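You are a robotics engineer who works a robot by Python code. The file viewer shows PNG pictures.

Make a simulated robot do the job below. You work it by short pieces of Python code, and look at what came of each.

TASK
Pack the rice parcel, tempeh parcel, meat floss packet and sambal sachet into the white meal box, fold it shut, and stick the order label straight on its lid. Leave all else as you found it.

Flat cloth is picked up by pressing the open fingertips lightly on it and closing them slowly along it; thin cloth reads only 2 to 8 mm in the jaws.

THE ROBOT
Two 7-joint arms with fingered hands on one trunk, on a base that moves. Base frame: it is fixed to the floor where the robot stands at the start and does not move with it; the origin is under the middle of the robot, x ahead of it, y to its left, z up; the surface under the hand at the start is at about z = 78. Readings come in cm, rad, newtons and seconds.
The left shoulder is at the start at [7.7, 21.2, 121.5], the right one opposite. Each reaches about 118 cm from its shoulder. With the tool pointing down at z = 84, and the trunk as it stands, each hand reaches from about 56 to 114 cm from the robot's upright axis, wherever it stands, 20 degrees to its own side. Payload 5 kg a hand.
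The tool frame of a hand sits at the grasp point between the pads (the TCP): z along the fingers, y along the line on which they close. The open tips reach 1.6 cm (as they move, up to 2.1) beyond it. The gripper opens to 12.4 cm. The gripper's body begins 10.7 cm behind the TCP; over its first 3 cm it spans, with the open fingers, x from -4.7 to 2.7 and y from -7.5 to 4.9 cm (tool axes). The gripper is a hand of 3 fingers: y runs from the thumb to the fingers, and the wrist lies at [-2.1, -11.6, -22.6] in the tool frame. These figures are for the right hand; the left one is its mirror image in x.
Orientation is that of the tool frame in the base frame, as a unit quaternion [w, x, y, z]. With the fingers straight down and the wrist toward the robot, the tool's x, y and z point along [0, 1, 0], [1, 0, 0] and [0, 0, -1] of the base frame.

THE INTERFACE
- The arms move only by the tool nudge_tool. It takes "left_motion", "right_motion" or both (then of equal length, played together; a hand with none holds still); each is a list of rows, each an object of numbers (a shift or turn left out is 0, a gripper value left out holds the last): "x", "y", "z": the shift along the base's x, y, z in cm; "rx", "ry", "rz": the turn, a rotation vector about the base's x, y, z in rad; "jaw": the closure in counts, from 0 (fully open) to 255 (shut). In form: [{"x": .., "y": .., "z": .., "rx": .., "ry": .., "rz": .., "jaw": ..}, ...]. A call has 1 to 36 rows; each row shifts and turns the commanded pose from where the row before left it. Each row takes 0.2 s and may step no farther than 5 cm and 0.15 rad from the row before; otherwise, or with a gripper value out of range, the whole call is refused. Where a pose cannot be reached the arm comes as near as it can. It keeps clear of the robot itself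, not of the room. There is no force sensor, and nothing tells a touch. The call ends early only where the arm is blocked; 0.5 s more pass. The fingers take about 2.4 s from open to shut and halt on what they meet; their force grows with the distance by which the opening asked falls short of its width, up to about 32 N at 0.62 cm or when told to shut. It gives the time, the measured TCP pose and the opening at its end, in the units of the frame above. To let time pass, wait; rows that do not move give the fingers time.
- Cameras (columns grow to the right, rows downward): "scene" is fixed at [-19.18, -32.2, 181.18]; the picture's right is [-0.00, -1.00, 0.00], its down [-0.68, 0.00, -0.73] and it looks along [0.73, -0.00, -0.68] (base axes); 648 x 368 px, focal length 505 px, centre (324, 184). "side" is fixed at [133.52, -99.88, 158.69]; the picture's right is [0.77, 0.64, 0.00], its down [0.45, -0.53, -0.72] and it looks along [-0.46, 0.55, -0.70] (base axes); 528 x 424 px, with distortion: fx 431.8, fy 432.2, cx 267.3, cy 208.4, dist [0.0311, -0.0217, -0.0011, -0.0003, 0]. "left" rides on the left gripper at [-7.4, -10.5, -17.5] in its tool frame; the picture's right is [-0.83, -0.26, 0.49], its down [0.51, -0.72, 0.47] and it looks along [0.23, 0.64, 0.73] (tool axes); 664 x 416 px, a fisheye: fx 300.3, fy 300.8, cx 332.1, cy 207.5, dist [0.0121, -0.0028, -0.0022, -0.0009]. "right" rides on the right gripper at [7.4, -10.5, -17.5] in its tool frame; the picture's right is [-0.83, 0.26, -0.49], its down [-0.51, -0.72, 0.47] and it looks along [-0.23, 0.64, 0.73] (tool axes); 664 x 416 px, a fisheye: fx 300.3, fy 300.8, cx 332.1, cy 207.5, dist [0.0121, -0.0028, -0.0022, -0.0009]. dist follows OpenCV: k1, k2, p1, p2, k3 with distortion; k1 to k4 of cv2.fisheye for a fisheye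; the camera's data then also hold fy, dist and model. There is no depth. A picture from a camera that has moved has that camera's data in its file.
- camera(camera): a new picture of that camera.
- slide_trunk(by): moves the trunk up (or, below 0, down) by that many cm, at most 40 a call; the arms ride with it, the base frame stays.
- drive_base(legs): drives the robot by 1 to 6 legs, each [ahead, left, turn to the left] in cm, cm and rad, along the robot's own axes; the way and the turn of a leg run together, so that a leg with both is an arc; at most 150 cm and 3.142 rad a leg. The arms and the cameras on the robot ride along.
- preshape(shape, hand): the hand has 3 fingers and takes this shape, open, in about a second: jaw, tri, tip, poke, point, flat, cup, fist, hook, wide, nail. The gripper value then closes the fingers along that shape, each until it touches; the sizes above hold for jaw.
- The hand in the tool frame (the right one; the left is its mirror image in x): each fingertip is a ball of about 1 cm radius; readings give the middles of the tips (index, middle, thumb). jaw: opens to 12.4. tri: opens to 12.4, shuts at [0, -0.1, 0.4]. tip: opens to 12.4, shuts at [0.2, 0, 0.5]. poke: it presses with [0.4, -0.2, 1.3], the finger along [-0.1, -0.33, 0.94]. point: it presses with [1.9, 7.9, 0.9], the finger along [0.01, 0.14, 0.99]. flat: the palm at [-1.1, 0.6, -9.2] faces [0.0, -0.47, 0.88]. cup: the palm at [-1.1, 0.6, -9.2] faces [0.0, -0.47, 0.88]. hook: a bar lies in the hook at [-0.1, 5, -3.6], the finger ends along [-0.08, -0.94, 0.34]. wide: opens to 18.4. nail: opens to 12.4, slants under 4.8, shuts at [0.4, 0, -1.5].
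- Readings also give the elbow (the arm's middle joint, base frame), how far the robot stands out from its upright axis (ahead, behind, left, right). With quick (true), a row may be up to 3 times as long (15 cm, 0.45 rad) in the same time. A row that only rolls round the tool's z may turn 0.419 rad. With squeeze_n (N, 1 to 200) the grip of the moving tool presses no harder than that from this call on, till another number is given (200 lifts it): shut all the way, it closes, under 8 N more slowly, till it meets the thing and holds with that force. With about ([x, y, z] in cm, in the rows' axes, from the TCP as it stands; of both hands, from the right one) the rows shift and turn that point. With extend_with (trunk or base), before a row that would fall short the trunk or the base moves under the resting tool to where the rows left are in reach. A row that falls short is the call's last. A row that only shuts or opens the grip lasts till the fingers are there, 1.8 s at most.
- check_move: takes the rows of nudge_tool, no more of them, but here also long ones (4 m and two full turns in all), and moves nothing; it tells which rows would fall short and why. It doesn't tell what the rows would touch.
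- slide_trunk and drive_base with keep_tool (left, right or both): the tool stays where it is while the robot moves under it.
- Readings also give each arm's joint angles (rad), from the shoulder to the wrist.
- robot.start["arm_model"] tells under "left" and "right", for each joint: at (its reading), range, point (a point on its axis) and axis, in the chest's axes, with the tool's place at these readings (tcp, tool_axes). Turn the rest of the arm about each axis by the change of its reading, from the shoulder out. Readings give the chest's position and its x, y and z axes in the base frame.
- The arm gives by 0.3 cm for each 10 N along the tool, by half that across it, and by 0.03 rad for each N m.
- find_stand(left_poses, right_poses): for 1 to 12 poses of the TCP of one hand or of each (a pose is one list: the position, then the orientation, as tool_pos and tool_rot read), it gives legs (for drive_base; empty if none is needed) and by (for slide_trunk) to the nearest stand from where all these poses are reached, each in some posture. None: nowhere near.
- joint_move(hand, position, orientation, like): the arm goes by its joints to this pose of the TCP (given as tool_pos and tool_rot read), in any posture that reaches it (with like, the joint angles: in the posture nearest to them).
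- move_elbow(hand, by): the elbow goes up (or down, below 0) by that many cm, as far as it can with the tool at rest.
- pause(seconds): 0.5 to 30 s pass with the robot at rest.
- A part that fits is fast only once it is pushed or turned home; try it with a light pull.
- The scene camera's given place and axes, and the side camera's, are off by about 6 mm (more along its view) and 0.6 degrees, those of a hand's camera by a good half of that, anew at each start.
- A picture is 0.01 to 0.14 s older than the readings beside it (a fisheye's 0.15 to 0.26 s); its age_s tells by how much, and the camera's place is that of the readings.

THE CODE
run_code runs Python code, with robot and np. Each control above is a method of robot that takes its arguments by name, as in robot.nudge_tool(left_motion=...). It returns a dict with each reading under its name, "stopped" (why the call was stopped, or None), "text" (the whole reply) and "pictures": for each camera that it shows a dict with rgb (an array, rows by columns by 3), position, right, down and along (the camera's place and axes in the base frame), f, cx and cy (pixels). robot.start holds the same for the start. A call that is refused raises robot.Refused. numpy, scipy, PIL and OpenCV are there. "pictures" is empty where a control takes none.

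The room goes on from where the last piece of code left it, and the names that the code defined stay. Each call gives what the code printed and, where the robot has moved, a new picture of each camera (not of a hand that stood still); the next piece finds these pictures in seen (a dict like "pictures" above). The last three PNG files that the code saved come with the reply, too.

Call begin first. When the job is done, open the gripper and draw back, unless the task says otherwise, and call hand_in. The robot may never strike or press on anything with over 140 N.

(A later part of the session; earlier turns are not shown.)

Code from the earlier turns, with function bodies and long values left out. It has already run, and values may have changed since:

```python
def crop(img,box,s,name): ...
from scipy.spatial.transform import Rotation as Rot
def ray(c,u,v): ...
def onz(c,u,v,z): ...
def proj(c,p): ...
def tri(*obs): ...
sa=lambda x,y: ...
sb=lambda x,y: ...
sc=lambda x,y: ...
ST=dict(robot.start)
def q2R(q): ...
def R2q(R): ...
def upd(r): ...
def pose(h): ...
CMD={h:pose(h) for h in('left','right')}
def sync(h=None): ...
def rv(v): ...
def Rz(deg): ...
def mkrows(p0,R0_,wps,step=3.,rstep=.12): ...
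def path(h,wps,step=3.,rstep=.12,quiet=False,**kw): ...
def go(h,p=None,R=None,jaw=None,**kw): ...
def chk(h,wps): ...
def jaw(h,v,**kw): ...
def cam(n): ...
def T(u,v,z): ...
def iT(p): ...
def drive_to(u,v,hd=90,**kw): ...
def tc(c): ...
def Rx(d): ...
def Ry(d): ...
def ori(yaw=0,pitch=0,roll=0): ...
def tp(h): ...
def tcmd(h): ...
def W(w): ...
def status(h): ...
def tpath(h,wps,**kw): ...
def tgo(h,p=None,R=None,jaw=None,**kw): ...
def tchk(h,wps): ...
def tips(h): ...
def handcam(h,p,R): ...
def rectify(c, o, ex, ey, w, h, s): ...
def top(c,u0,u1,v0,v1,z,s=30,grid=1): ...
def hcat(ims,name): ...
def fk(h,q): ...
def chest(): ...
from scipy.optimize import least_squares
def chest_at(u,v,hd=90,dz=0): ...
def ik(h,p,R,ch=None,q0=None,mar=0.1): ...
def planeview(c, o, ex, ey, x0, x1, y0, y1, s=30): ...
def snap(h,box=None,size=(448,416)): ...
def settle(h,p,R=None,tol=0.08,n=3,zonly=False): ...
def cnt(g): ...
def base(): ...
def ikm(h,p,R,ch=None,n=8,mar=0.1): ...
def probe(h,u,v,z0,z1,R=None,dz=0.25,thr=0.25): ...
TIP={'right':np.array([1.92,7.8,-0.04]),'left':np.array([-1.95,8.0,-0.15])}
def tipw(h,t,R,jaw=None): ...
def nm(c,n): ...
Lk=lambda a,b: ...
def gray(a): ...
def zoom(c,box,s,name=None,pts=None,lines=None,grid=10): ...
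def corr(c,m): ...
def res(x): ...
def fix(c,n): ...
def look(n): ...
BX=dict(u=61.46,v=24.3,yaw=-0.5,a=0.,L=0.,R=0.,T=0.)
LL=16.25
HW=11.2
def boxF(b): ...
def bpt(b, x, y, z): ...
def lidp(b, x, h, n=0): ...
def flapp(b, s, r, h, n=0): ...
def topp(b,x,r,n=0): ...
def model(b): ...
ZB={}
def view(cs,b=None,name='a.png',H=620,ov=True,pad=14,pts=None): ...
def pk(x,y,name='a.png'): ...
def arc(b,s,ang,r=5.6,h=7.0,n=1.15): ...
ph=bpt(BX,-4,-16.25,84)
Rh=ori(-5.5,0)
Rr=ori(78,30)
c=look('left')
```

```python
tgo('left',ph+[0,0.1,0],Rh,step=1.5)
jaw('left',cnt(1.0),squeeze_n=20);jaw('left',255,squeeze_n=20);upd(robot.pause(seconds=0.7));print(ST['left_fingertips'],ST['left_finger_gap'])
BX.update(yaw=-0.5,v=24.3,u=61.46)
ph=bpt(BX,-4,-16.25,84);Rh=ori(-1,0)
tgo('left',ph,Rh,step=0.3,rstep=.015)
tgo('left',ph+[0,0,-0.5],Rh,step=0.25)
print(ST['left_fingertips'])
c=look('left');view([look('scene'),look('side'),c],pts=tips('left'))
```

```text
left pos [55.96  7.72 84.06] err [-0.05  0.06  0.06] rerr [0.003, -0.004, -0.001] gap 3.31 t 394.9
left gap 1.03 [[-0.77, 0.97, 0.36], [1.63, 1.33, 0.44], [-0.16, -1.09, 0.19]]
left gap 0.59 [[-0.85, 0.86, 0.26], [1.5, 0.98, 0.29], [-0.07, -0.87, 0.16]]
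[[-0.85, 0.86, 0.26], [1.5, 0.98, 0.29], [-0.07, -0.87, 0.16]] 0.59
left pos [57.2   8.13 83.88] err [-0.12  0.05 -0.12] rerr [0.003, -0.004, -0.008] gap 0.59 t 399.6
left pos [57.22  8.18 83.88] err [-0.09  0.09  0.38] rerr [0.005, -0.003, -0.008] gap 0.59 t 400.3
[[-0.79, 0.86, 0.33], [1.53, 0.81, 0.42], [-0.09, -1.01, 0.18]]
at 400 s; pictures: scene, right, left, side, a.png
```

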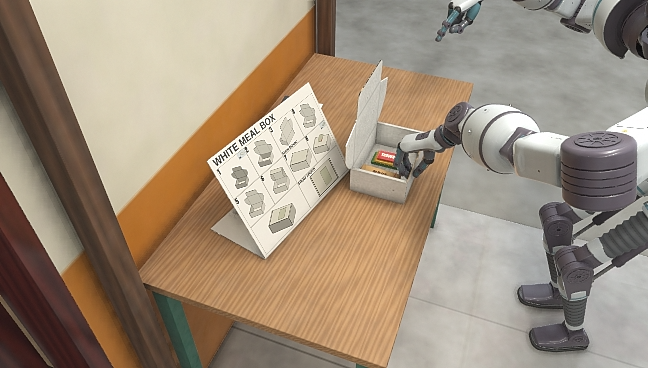

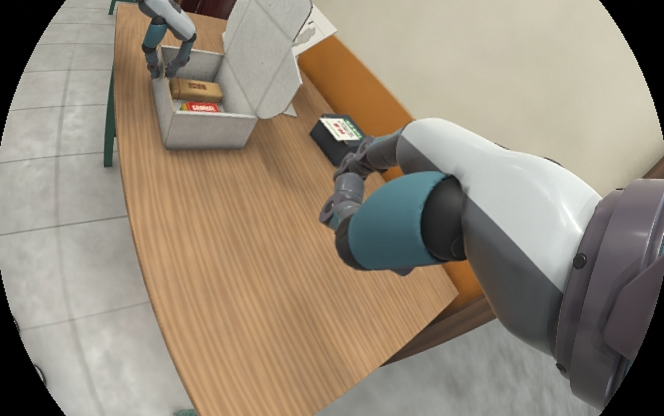

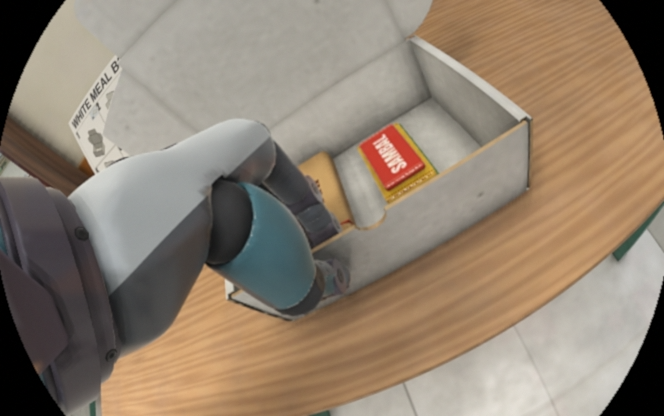

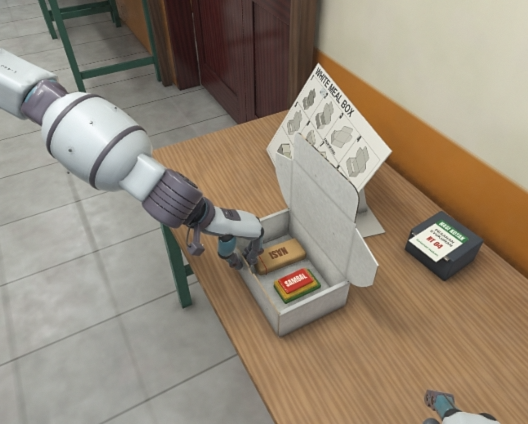

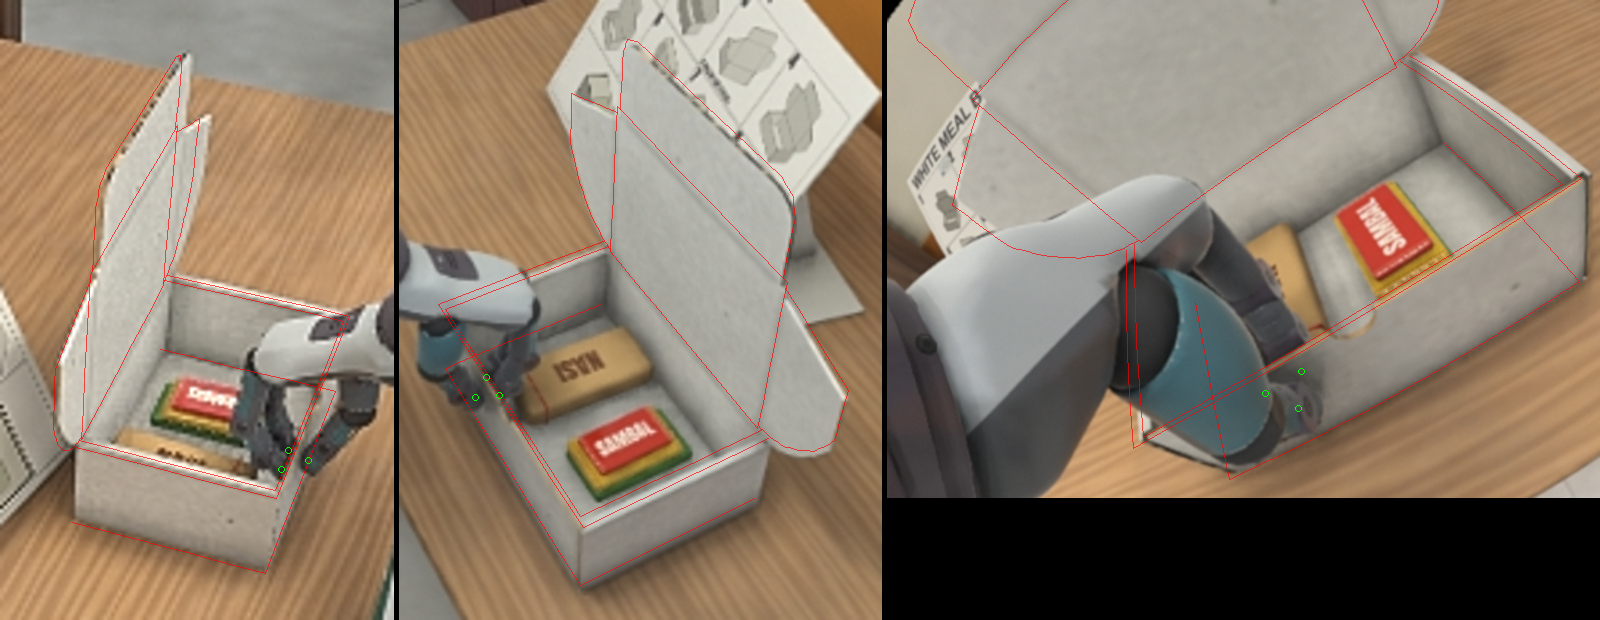

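```python
BX.update(yaw=-1.2,u=61.75,v=24.2,R=4)
tpath('right',[tipw('right',(94,26,97),ori(60,25)),tipw('right',(88,28,93.3),Rr),tipw('right',arc(BX,1,-12),Rr)],step=2.5)
print(ST['right_joint angles'],iT(ST['right_elbow']),tips('right'))
tpath('right',[tipw('right',arc(BX,1,a),Rr) for a in range(0,36,7)],step=1)
status('left')
view([look('scene'),look('side'),look('right')],dict(BX,R=35))
```

```text
right pos [84.79 26.54 89.49] err [-0.35 -0.03  0.09] rerr [0.001, 0.001, -0.002] gap 0.0 t 404.4
[0.956, 0.763, -0.279, 1.674, 1.689, -1.033, -0.864] [127.81 -12.54  91.48] [[77.92 26.09 93.37]
 [89.25 27.07 95.22]
 [82.77 24.64 94.13]]
right pos [84.78 22.04 89.43] err [-0.27  0.03  0.03] rerr [-0.001, 0.002, -0.008] gap 11.93 t 406.3
left pos [57.23  8.2  83.86] err [-0.09  0.11  0.36] rerr [0.005, -0.003, -0.008] gap 0.61 t 406.3
at 406 s; pictures: scene, right, side, a.png
```

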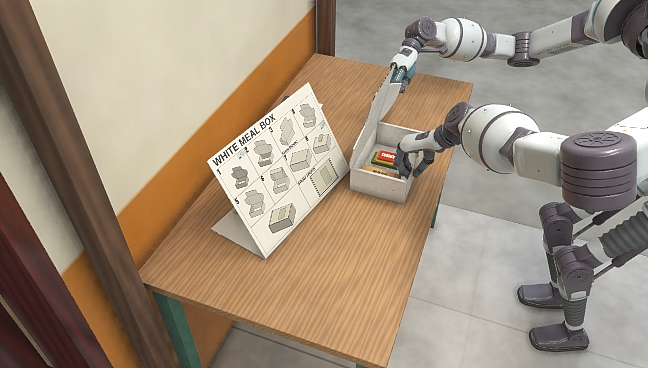

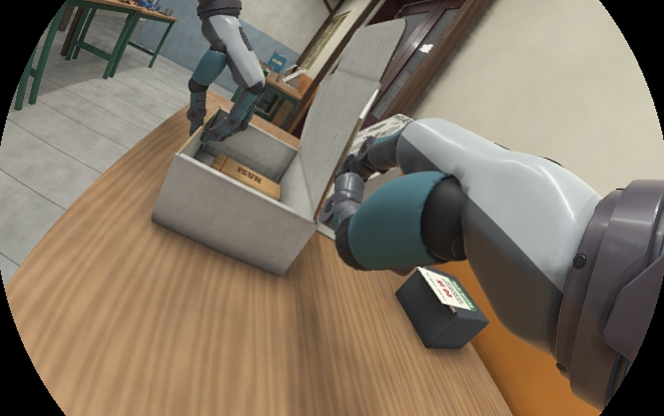

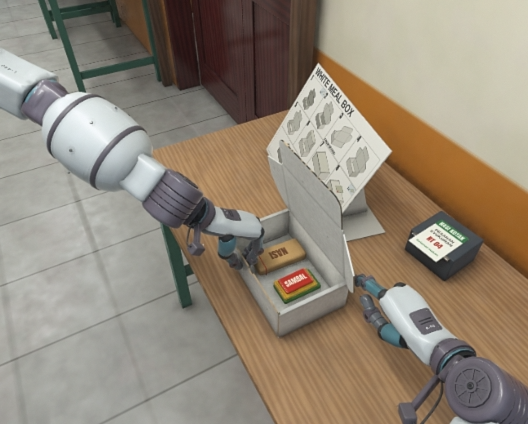

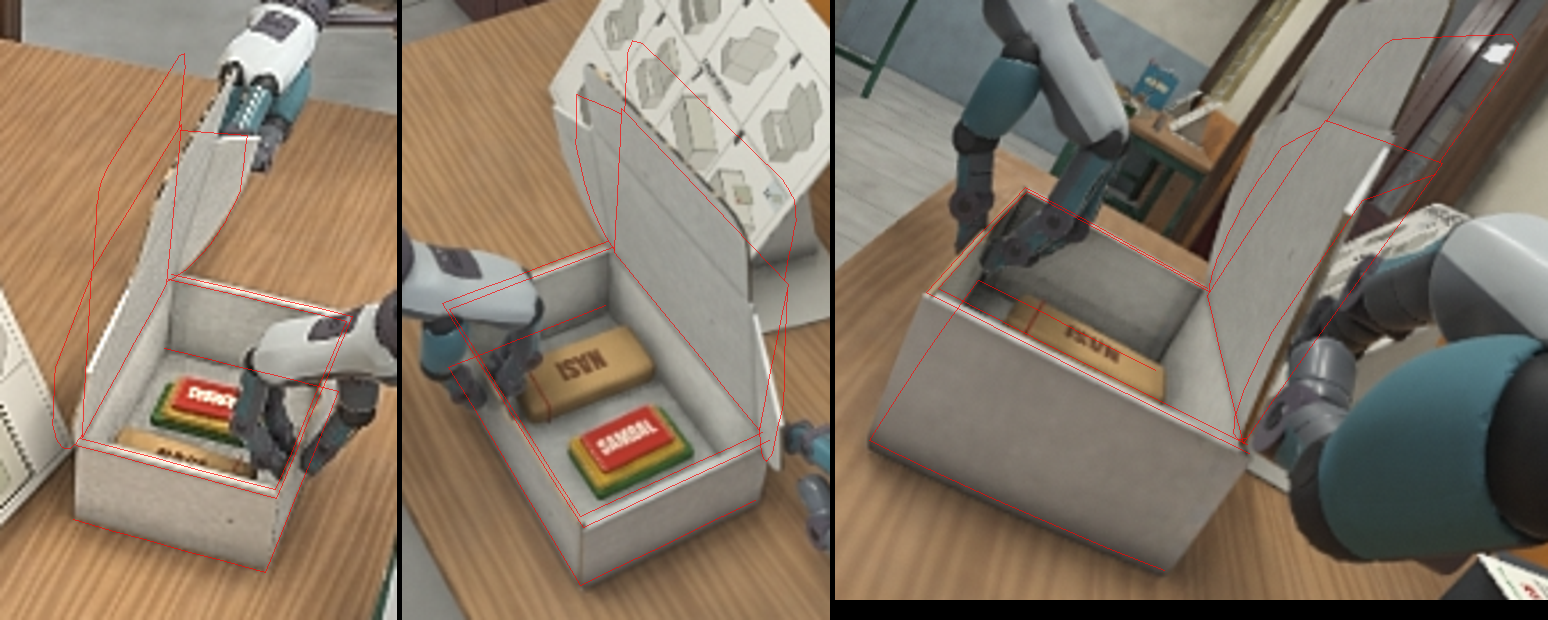

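```python
NP={'lidR':lambda b:lidp(b,HW,LL),'lidL':lambda b:lidp(b,-HW,LL),'tipR':lambda b:flapp(b,1,7.45,12.75),'tipL':lambda b:flapp(b,-1,7.45,12.75),
'lowR':lambda b:flapp(b,1,7.45,7.25),'lowL':lambda b:flapp(b,-1,7.45,7.25),'topR':lambda b:topp(b,10.2,7),'topL':lambda b:topp(b,-10.2,7),
'A':lambda b:bpt(b,-12.53,-16.35,86.5),'B':lambda b:bpt(b,12.53,-16.35,86.5),'C':lambda b:bpt(b,-12.53,0,86.5),'D':lambda b:bpt(b,12.53,0,86.5),
'botL':lambda b:bpt(b,-12.3,-16.4,78.45),'botR':lambda b:bpt(b,12.3,-16.4,78.45)}
def fit(picks,keys,b=None,name='a.png'):
    b=dict(b or BX);ob=[(n,)+pk(x,y,name) for n,x,y in picks]
    def f(x):
        bb=dict(b);bb.update(zip(keys,x));return np.concatenate([proj(c,NP[n](bb))[0]-[u,v] for n,c,u,v in ob])
    s=least_squares(f,[b[k] for k in keys],loss='soft_l1');b.update(zip(keys,[round(float(v),2) for v in s.x]));print(b,'res',s.fun.round(1));return b
b=fit([('lidR',755,305),('tipL',553,110),('tipR',257,138),('tipL',90,372),('lidR',1398,135),('tipR',1350,212)],['a','R','L'],dict(BX,a=10,R=22))
view([z[2] for z in ZB['a.png']],b)
```

```text
{'u': 61.75, 'v': 24.2, 'yaw': -1.2, 'a': 9.0, 'L': 4.37, 'R': 21.78, 'T': 0.0} res [ 0.8 -2.  -0.8 -1.8 -0.8 -0.  -0.5  1.6 -0.3 -0.4 -0.3  0.3]
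at 406 s; pictures: a.png
```

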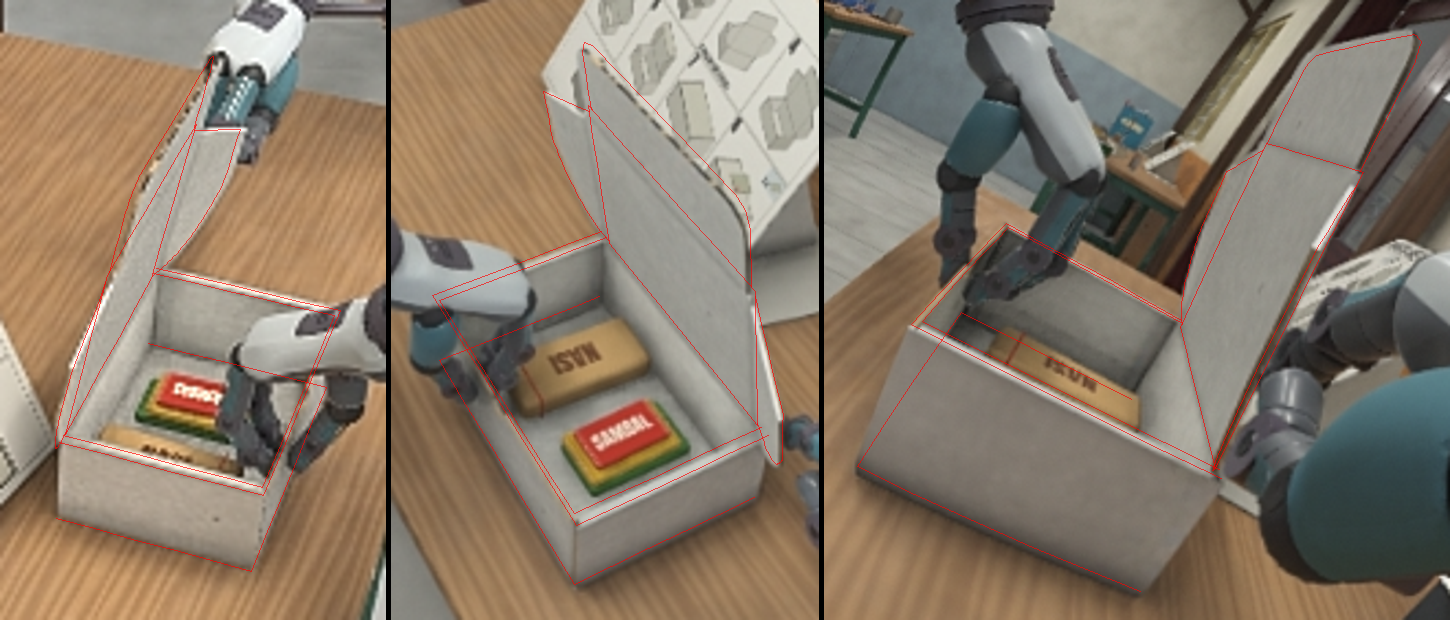

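```python
b8=dict(BX,a=8)
tpath('right',[tipw('right',arc(b8,1,a),Rr) for a in range(32,93,10)],step=1)
status('left');print(tips('right'))
view([look('scene'),look('side'),look('left')],dict(b8,R=92))
```

```text
right pos [80.37 17.8  88.69] err [-0.3  -0.02  0.14] rerr [-0.001, 0.006, -0.004] gap 0.0 t 408.2
left pos [57.23  8.13 83.86] err [-0.09  0.05  0.36] rerr [0.003, -0.004, -0.008] gap 0.63 t 408.2
[[73.35 17.25 92.57]
 [84.85 18.34 94.4 ]
 [78.36 15.91 93.34]]
at 408 s; pictures: scene, right, side, a.png
```

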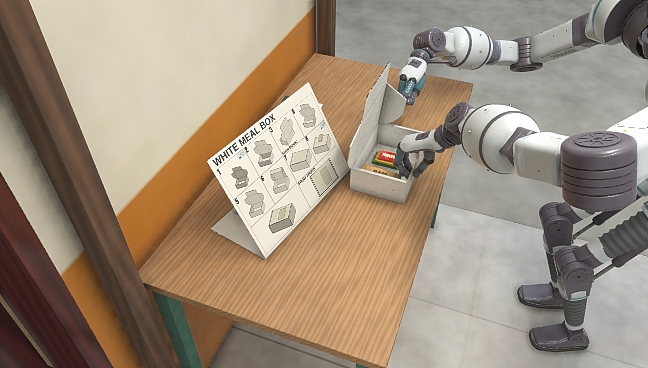

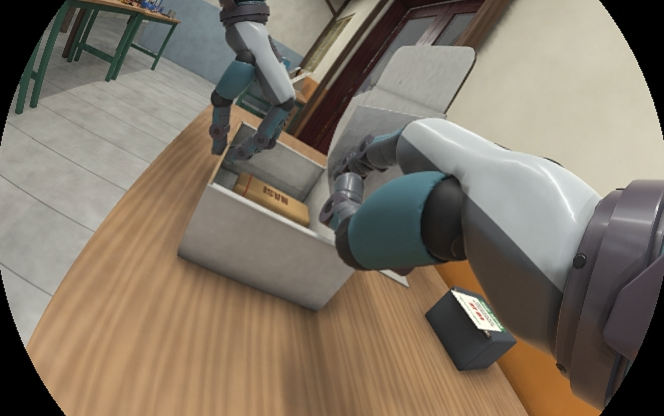

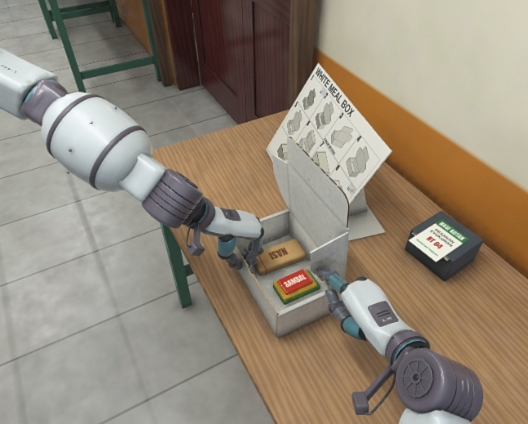

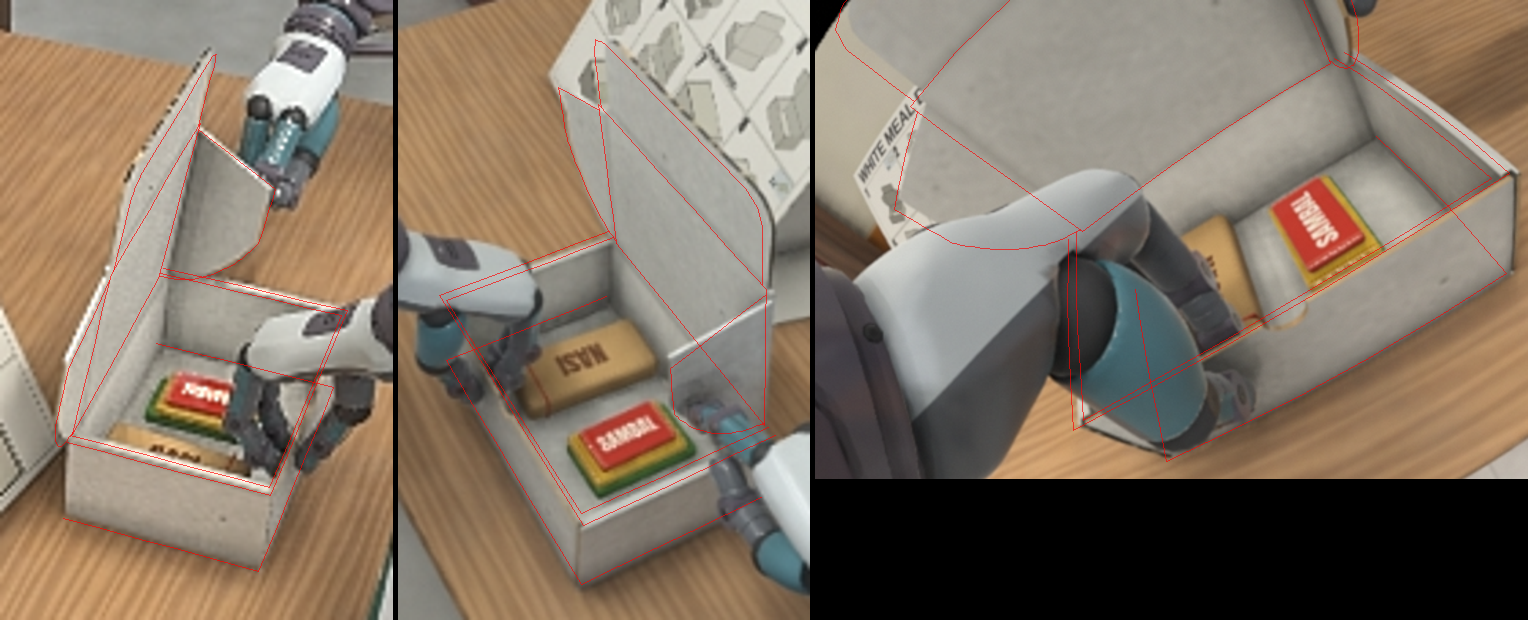

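```python
b6=dict(BX,a=6)
tpath('right',[tipw('right',arc(b6,1,a),Rr) for a in (80,65,50,35)]+[tipw('right',(84,22,93),Rr)],step=1.2)
upd(robot.pause(seconds=1))
view([look('scene'),look('side'),look('right')],dict(BX,a=3,R=60))
```

```text
right pos [90.63 22.32 89.18] err [-0.27 -0.11  0.03] rerr [-0.0, 0.002, -0.0] gap 11.91 t 411.3
at 412 s; pictures: scene, right, side, a.png
```

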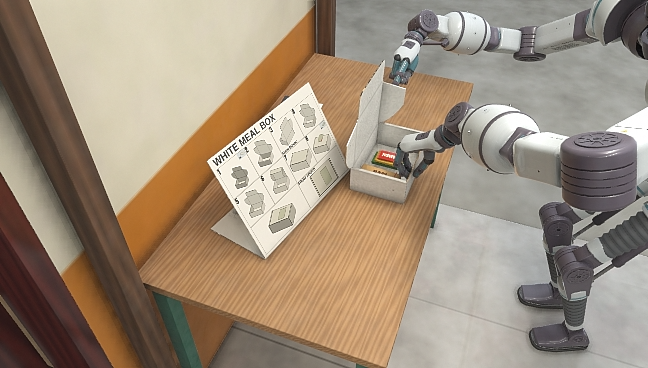

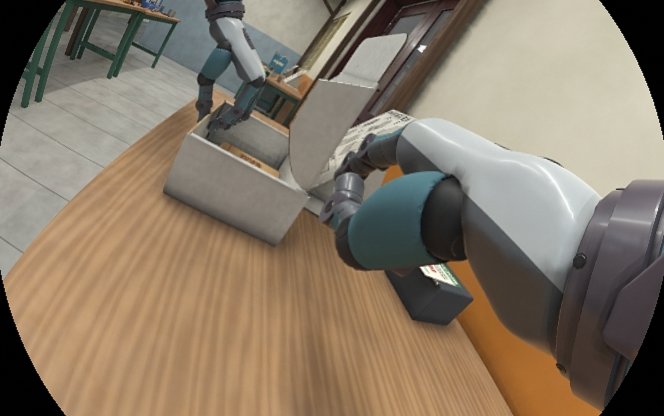

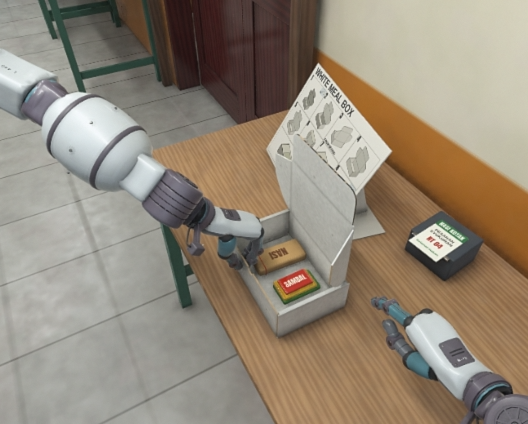

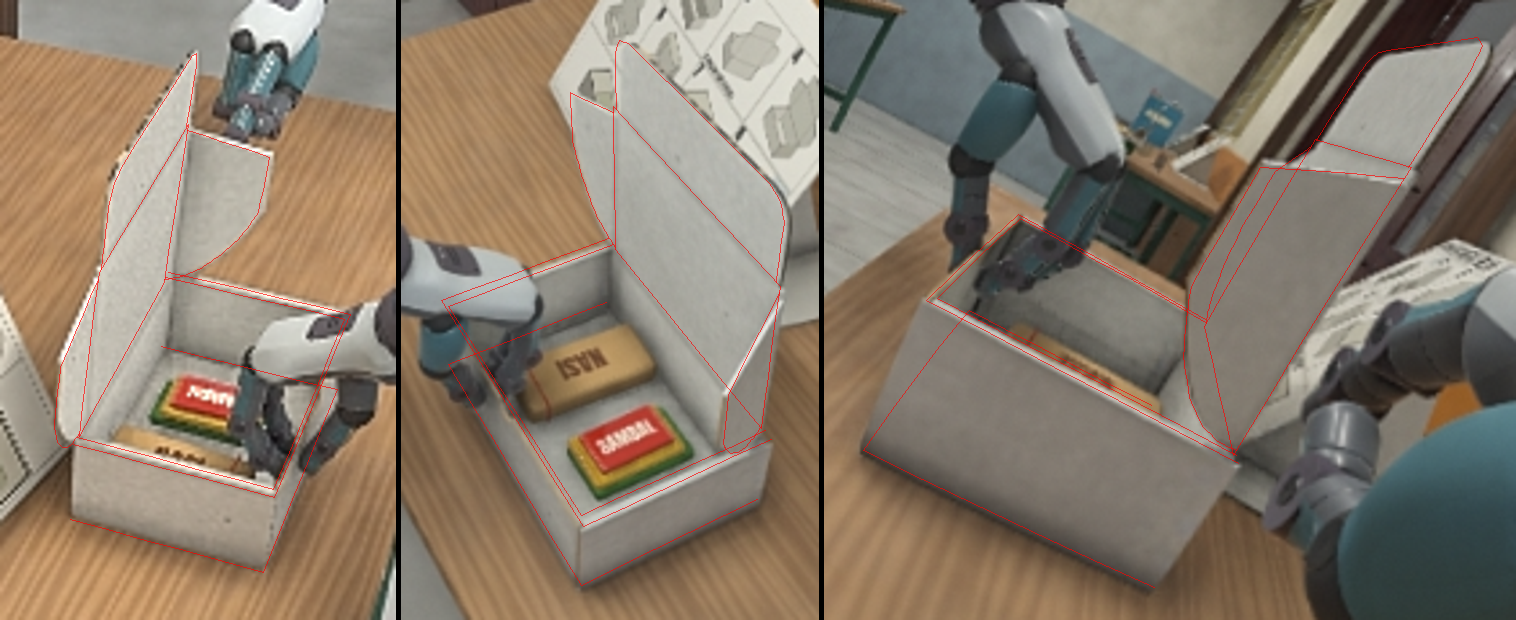

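```python
c1=[z[2] for z in ZB['a.png']][2]
upd(robot.pause(seconds=15))
c2=look('right')
hcat([zoom(c,(270,60,400,210),4,grid=10) for c in(c1,c2)],'b.png')
b4=dict(BX,a=3)
tpath('right',[tipw('right',arc(b4,1,a),Rr) for a in (45,60,75,90,100,108,115)],step=1.2)
print(tips('right'))
cs=[look('scene'),look('side')]
tpath('right',[tipw('right',arc(b4,1,a),Rr) for a in (100,85,70,55)]+[tipw('right',(84,21,93),Rr)],step=1.2)
view(cs,dict(BX,a=3,R=115),name='c.png')
view([look('scene'),look('side'),look('right')],dict(BX,a=2,R=85))
```

```text
right pos [78.26 18.55 89.37] err [-0.15  0.05  0.27] rerr [-0.002, 0.001, -0.0] gap 0.0 t 430.8
[[71.25 18.12 93.38]
 [82.71 19.1  95.11]
 [76.23 16.66 94.01]]
right pos [90.58 21.39 89.17] err [-0.33 -0.04  0.02] rerr [-0.0, 0.002, -0.0] gap 11.92 t 434.0
at 434 s; pictures: scene, right, side, b.png, c.png, a.png
```

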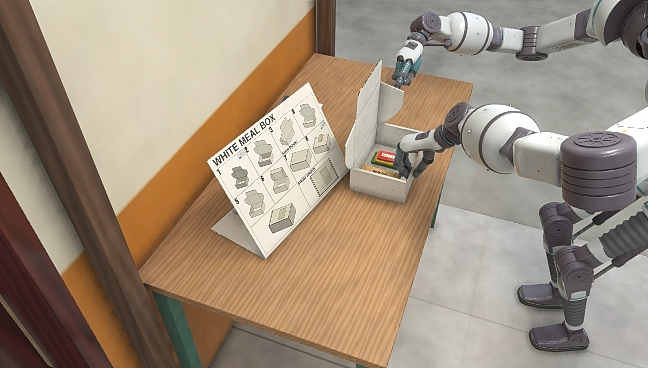

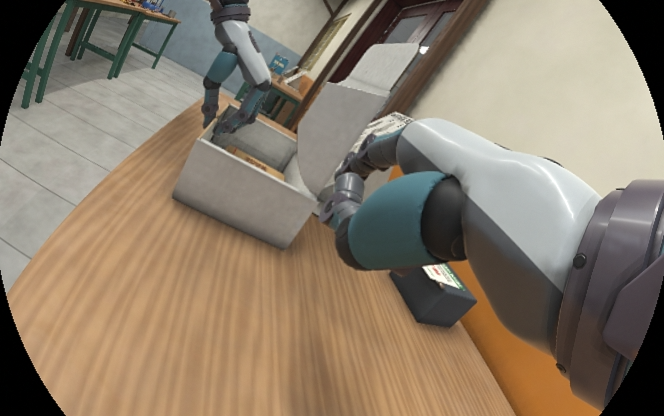

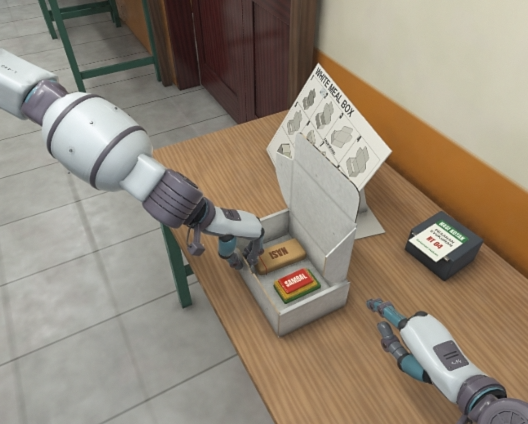

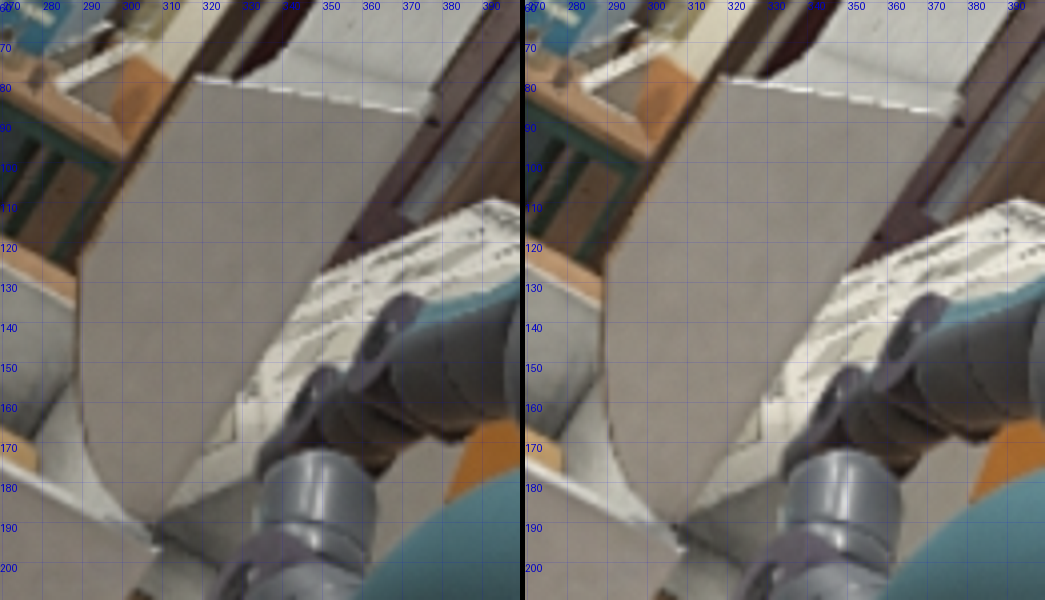

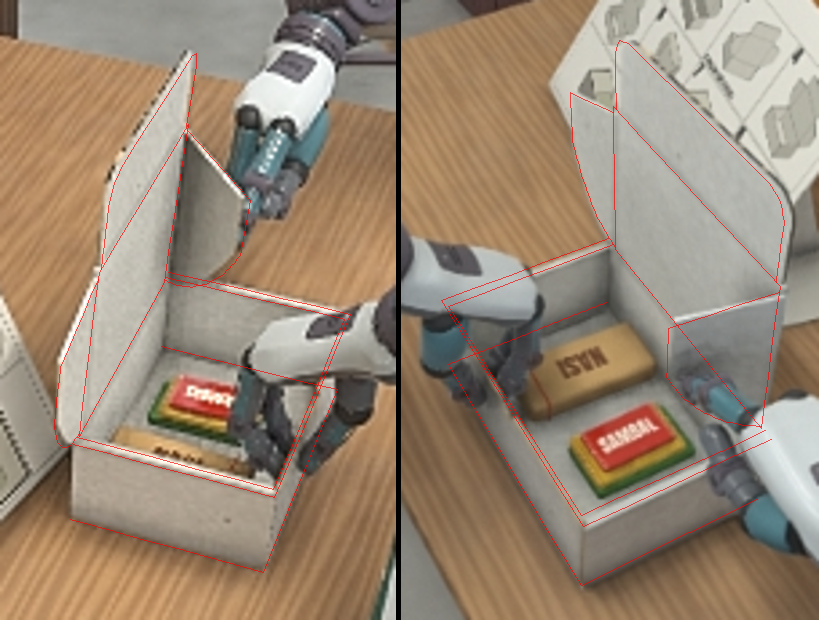

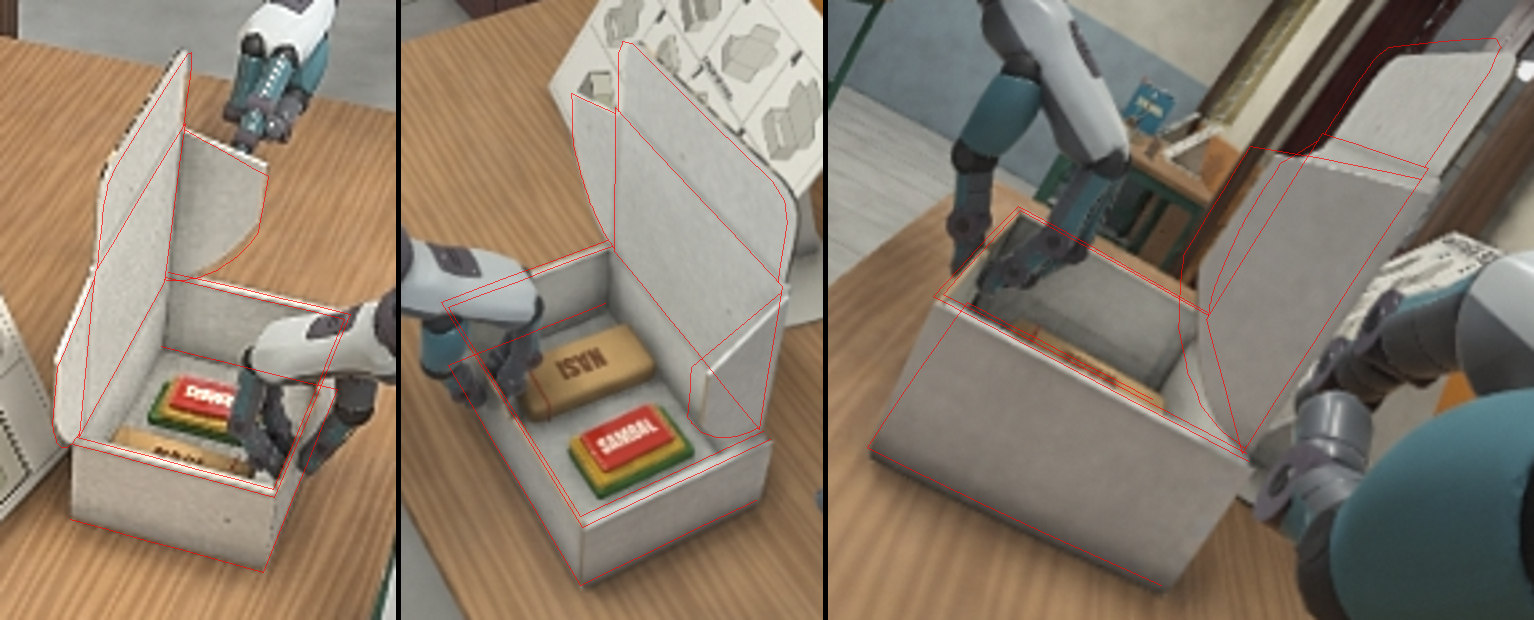

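```python
b=fit([('tipR',268,163),('tipR',707,372),('tipR',1270,153),('lidR',786,287),('lidR',1437,175),('tipL',56,362)],['a','R','L'],dict(BX,a=1,R=78))
b4=dict(BX,a=0)
tpath('right',[tipw('right',arc(b4,1,a,r=5.8),Rr) for a in (55,70,85,100,110,120,129)],step=1.2)
print(tips('right'))
cs=[look('scene'),look('side')]
tpath('right',[tipw('right',arc(b4,1,a,r=5.8),Rr) for a in (115,100,85,70,55)]+[tipw('right',(84,21,93),Rr)],step=1.2)
view(cs,dict(BX,a=0,R=129),name='c.png')
view([look('scene'),look('side'),look('right')],dict(BX,a=0,R=86))
```

```text
{'u': 61.75, 'v': 24.2, 'yaw': -1.2, 'a': 0.17, 'L': 1.79, 'R': 76.37, 'T': 0.0} res [-0.7  0.9  0.5  0.6 -0.5 -0.6  0.9 -1.2 -0.  -0.1 -0.2  1.2]
right pos [76.77 19.32 89.38] err [-0.22  0.11 -0.02] rerr [-0.002, 0.004, 0.001] gap 11.92 t 437.3
[[69.91 18.83 93.26]
 [81.24 19.88 95.1 ]
 [74.76 17.43 94.02]]
right pos [90.53 21.41 89.14] err [-0.38 -0.01 -0.01] rerr [0.001, 0.001, -0.002] gap 0.0 t 441.1
at 441 s; pictures: scene, right, side, c.png, a.png
```

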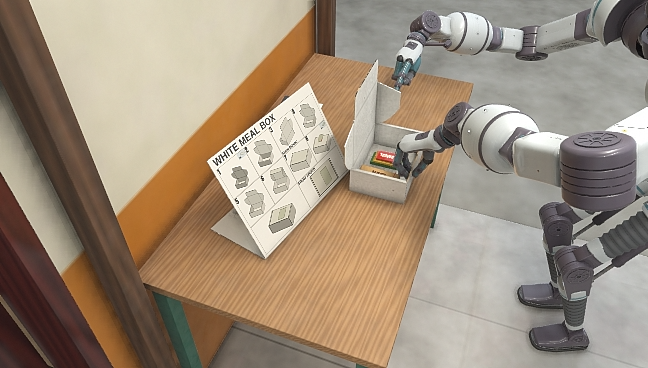

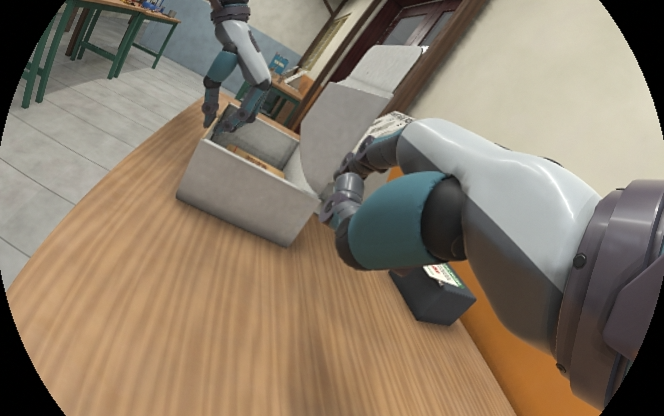

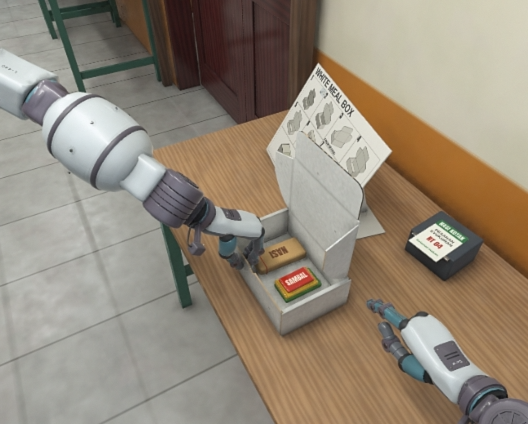

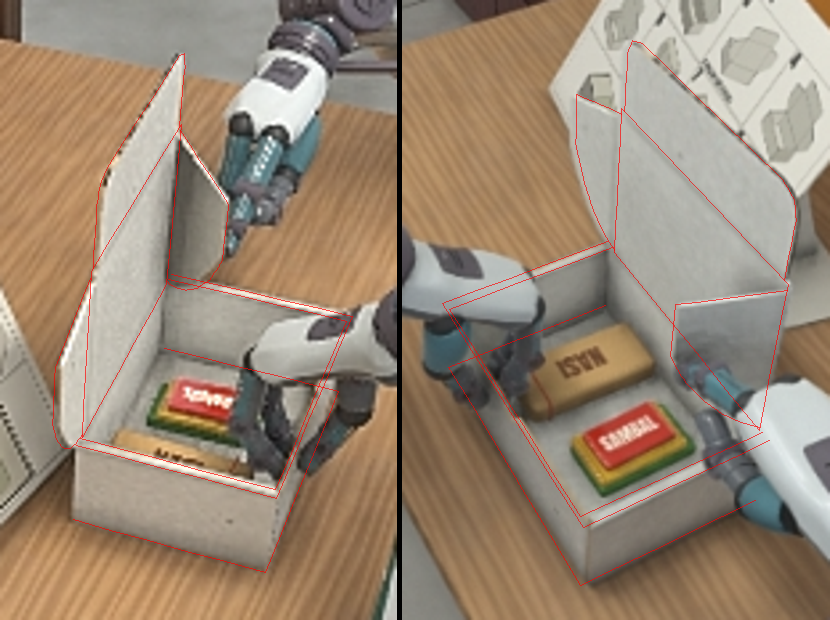

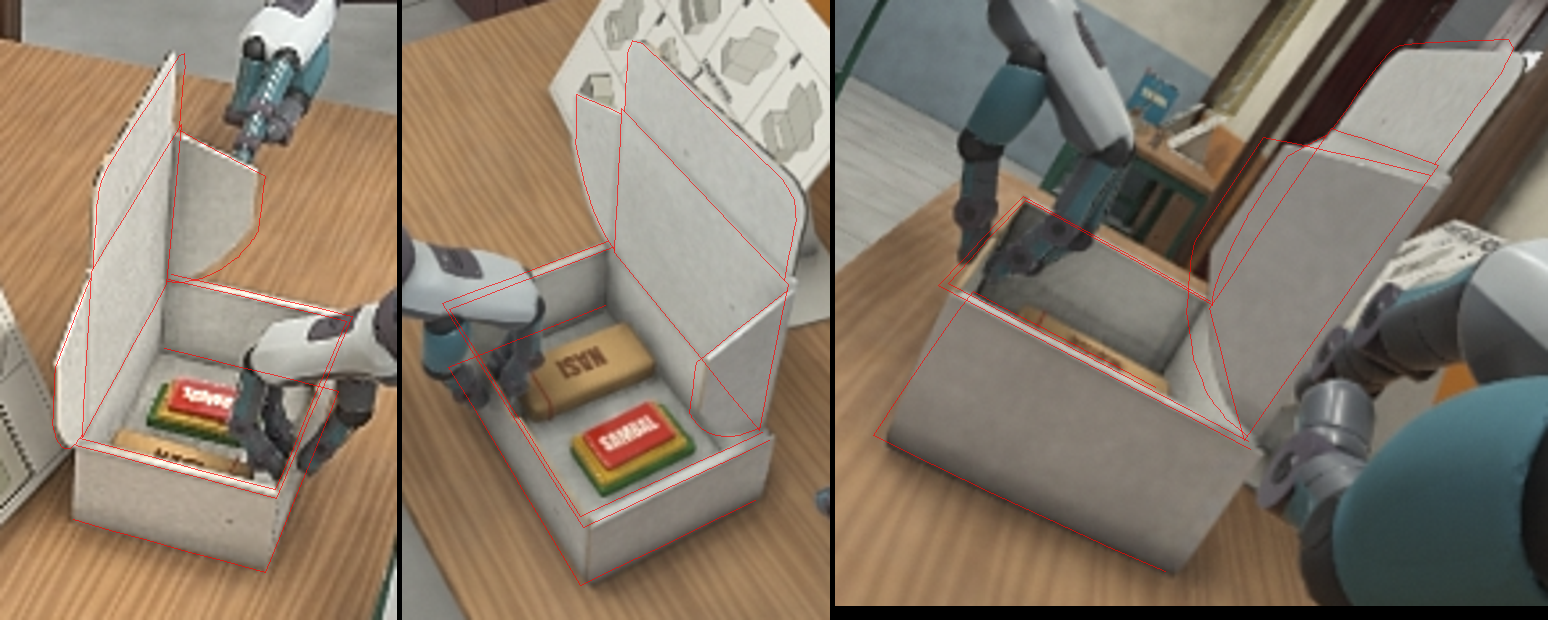

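```python
b=fit([('tipR',259,172),('tipR',703,362),('tipR',1288,145),('lidR',796,283),('lidR',1452,177),('tipL',56,363),('tipL',577,97),('B',589,528),('botR',588,586),('D',773,438),('D',1257,449),('B',952,298),('botR',887,447),('A',275,498),('C',80,441)],['u','v','yaw','a','R','L'],dict(BX,a=0,R=84))
view([z[2] for z in ZB['a.png']],b)
```

```text
{'u': 61.77, 'v': 24.48, 'yaw': 0.08, 'a': -1.06, 'L': 1.01, 'R': 84.72, 'T': 0.0} res [-0.4 -0.3  2.2 -0.5 -2.3  0.1  0.9 -0.8 -0.1 -0.5 -0.1  1.1 -0.2 -0.9  1.5  0.1  0.3 -0.8  1.   0.   1.3  2.1 -1.4 -1.3 -1.4 -3.1  0.6 -0.9 -0.9  1.2]
at 441 s; pictures: a.png
```

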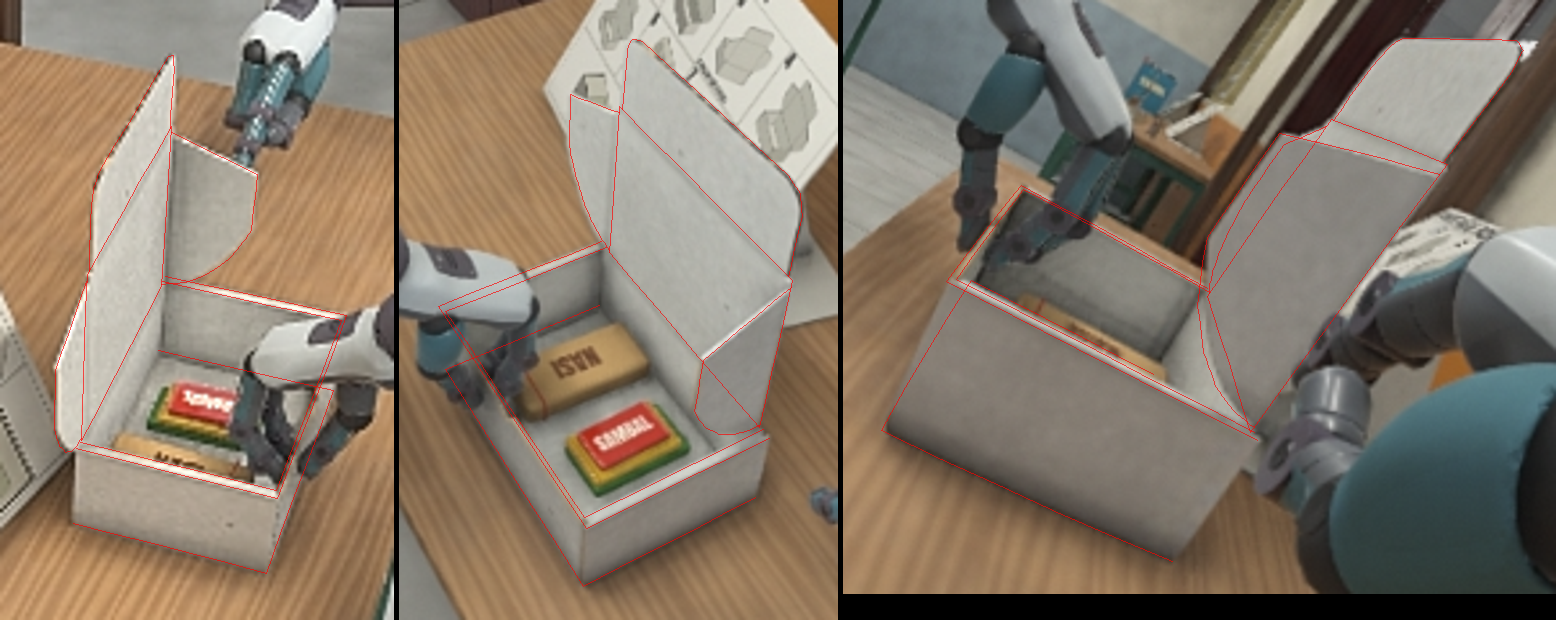

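```python
BX.update(u=61.8,v=24.45,yaw=0.0,a=-1,R=84.7,L=0)
tpath('right',[tipw('right',(92,20,97),ori(60,20)),((104,-2,103),ori(25,10))])
tgo('left',ph+[0,0,-0.05],Rh,step=0.25)
jaw('left',cnt(3.2))
tpath('left',[(ph+[0,0,6],Rh),(ph+[-10,-14,17],ori(0,10)),((34,-16,103),ori(5,10))],step=2.5)
print(tp('left')[0],tp('right')[0])
drive_to(85,-60,108);drive_to(85,-60,72)
print(tp('left')[0],tp('right')[0])
```

```text
right pos [101.94   5.09  99.79] err [-2.06  7.09 -3.21] rerr [0.046, 0.044, 0.215] gap 0.0 t 443.5
left pos [57.14  8.1  83.91] err [-0.18  0.01 -0.04] rerr [0.003, -0.004, -0.005] gap 0.45 t 444.2
left gap 3.29 [[-0.82, 2.57, 0.41], [1.55, 2.65, 0.5], [0.02, -2.54, 0.28]]
left pos [ 33.88 -15.92 103.1 ] err [-0.12  0.08  0.1 ] rerr [-0.0, -0.002, -0.0] gap 3.29 t 450.2
[ 33.88 -15.92 103.1 ] [102.11   5.24  99.64]
robot at [ 84.68 -59.39   0.  ] 107.61769752134587
robot at [ 85.2  -59.54   0.  ] 71.9224268846956
[ 66.1    1.28 103.06] [133.67 -21.61  99.65]
at 455 s; pictures: scene, right, left, side
```

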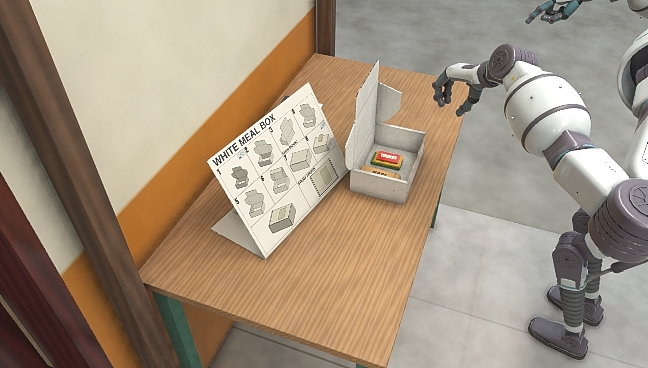

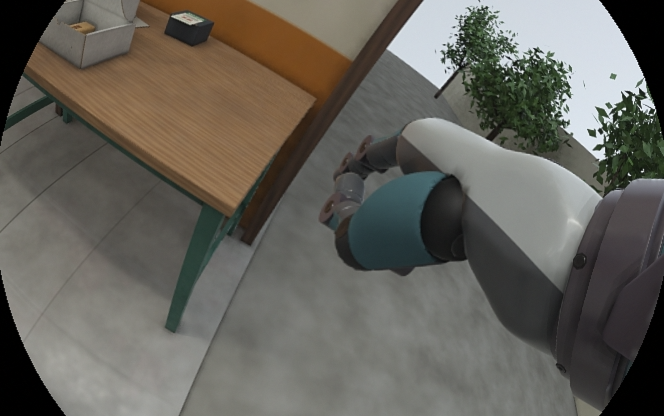

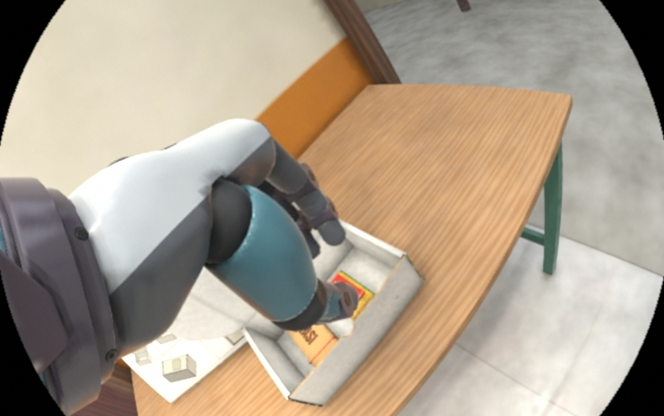

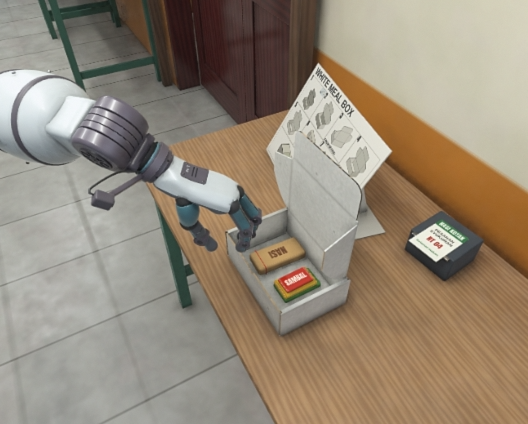

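```python
def path(h,wps,step=3.,rstep=.12,quiet=False,**kw):
    p0,R0_=CMD[h]
    rows,p,R=mkrows(p0,R0_,wps,step,rstep)
    for i in range(0,len(rows),36):
        ch=rows[i:i+36]
        r=upd(robot.nudge_tool(**{h+'_motion':ch},**kw))
        for w in ch: p0=p0+[w['x'],w['y'],w['z']];R0_=rv([w['rx'],w['ry'],w['rz']])@R0_
        pm,Rm=pose(h)
        bad=np.linalg.norm(pm-p0)>1.5 or Rot.from_matrix(Rm@R0_.T).magnitude()>0.08
        if r.get('stopped') or bad or 'short' in r['text']:
            print('!! ended early:',[l for l in r['text'].split('\n') if 'short' in l or 'stop' in l or 'block' in l],'pos',iT(pm),'aim',iT(p0));sync(h)
            raise RuntimeError('move ended early')
    CMD[h]=(p,R)
    if not quiet: status(h)
    return True
drive_to(39,-55,72)
upd(robot.preshape(shape='point',hand='left'));upd(robot.preshape(shape='jaw',hand='right'));jaw('right',cnt(3.2))
TIP['left']=np.array([-1.85,7.7,0.0])
ph=bpt(BX,4,-16.25,84);Rh=ori(0,0)
print(tp('left')[0],tp('right')[0],ST['left_fingertips'],ST['right_joint angles'],iT(ST['right_elbow']))
tchk('right',[(ph+[8,-6,14],Rh),(ph+[0,0,10],Rh),(ph,Rh)])
Rl=ori(-78,30)
tchk('left',[tipw('left',(29,22,98),ori(-55,22)),tipw('left',(36,27,93.3),Rl)]+[tipw('left',arc(BX,-1,a),Rl) for a in(0,30,60,90,130)]);
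```

```text
robot at [ 39.5  -54.87   0.  ] 71.80783532566943
right gap 2.96 [[0.81, 2.56, 0.51], [-1.58, 2.59, 0.52], [-0.04, -2.68, 0.39]]
[ 20.17   5.93 103.12] [ 87.82 -17.15  99.98] [[-1.88, 7.81, 0.05], [1.4, -0.85, -6.9], [-2.28, 3.69, -3.32]] [0.105, 1.091, 0.585, 2.512, 1.134, -1.154, 0.337] [101.15 -72.6  101.38]
right every row is in reach
left every row is in reach
at 465 s; pictures: scene, right, left, side
```

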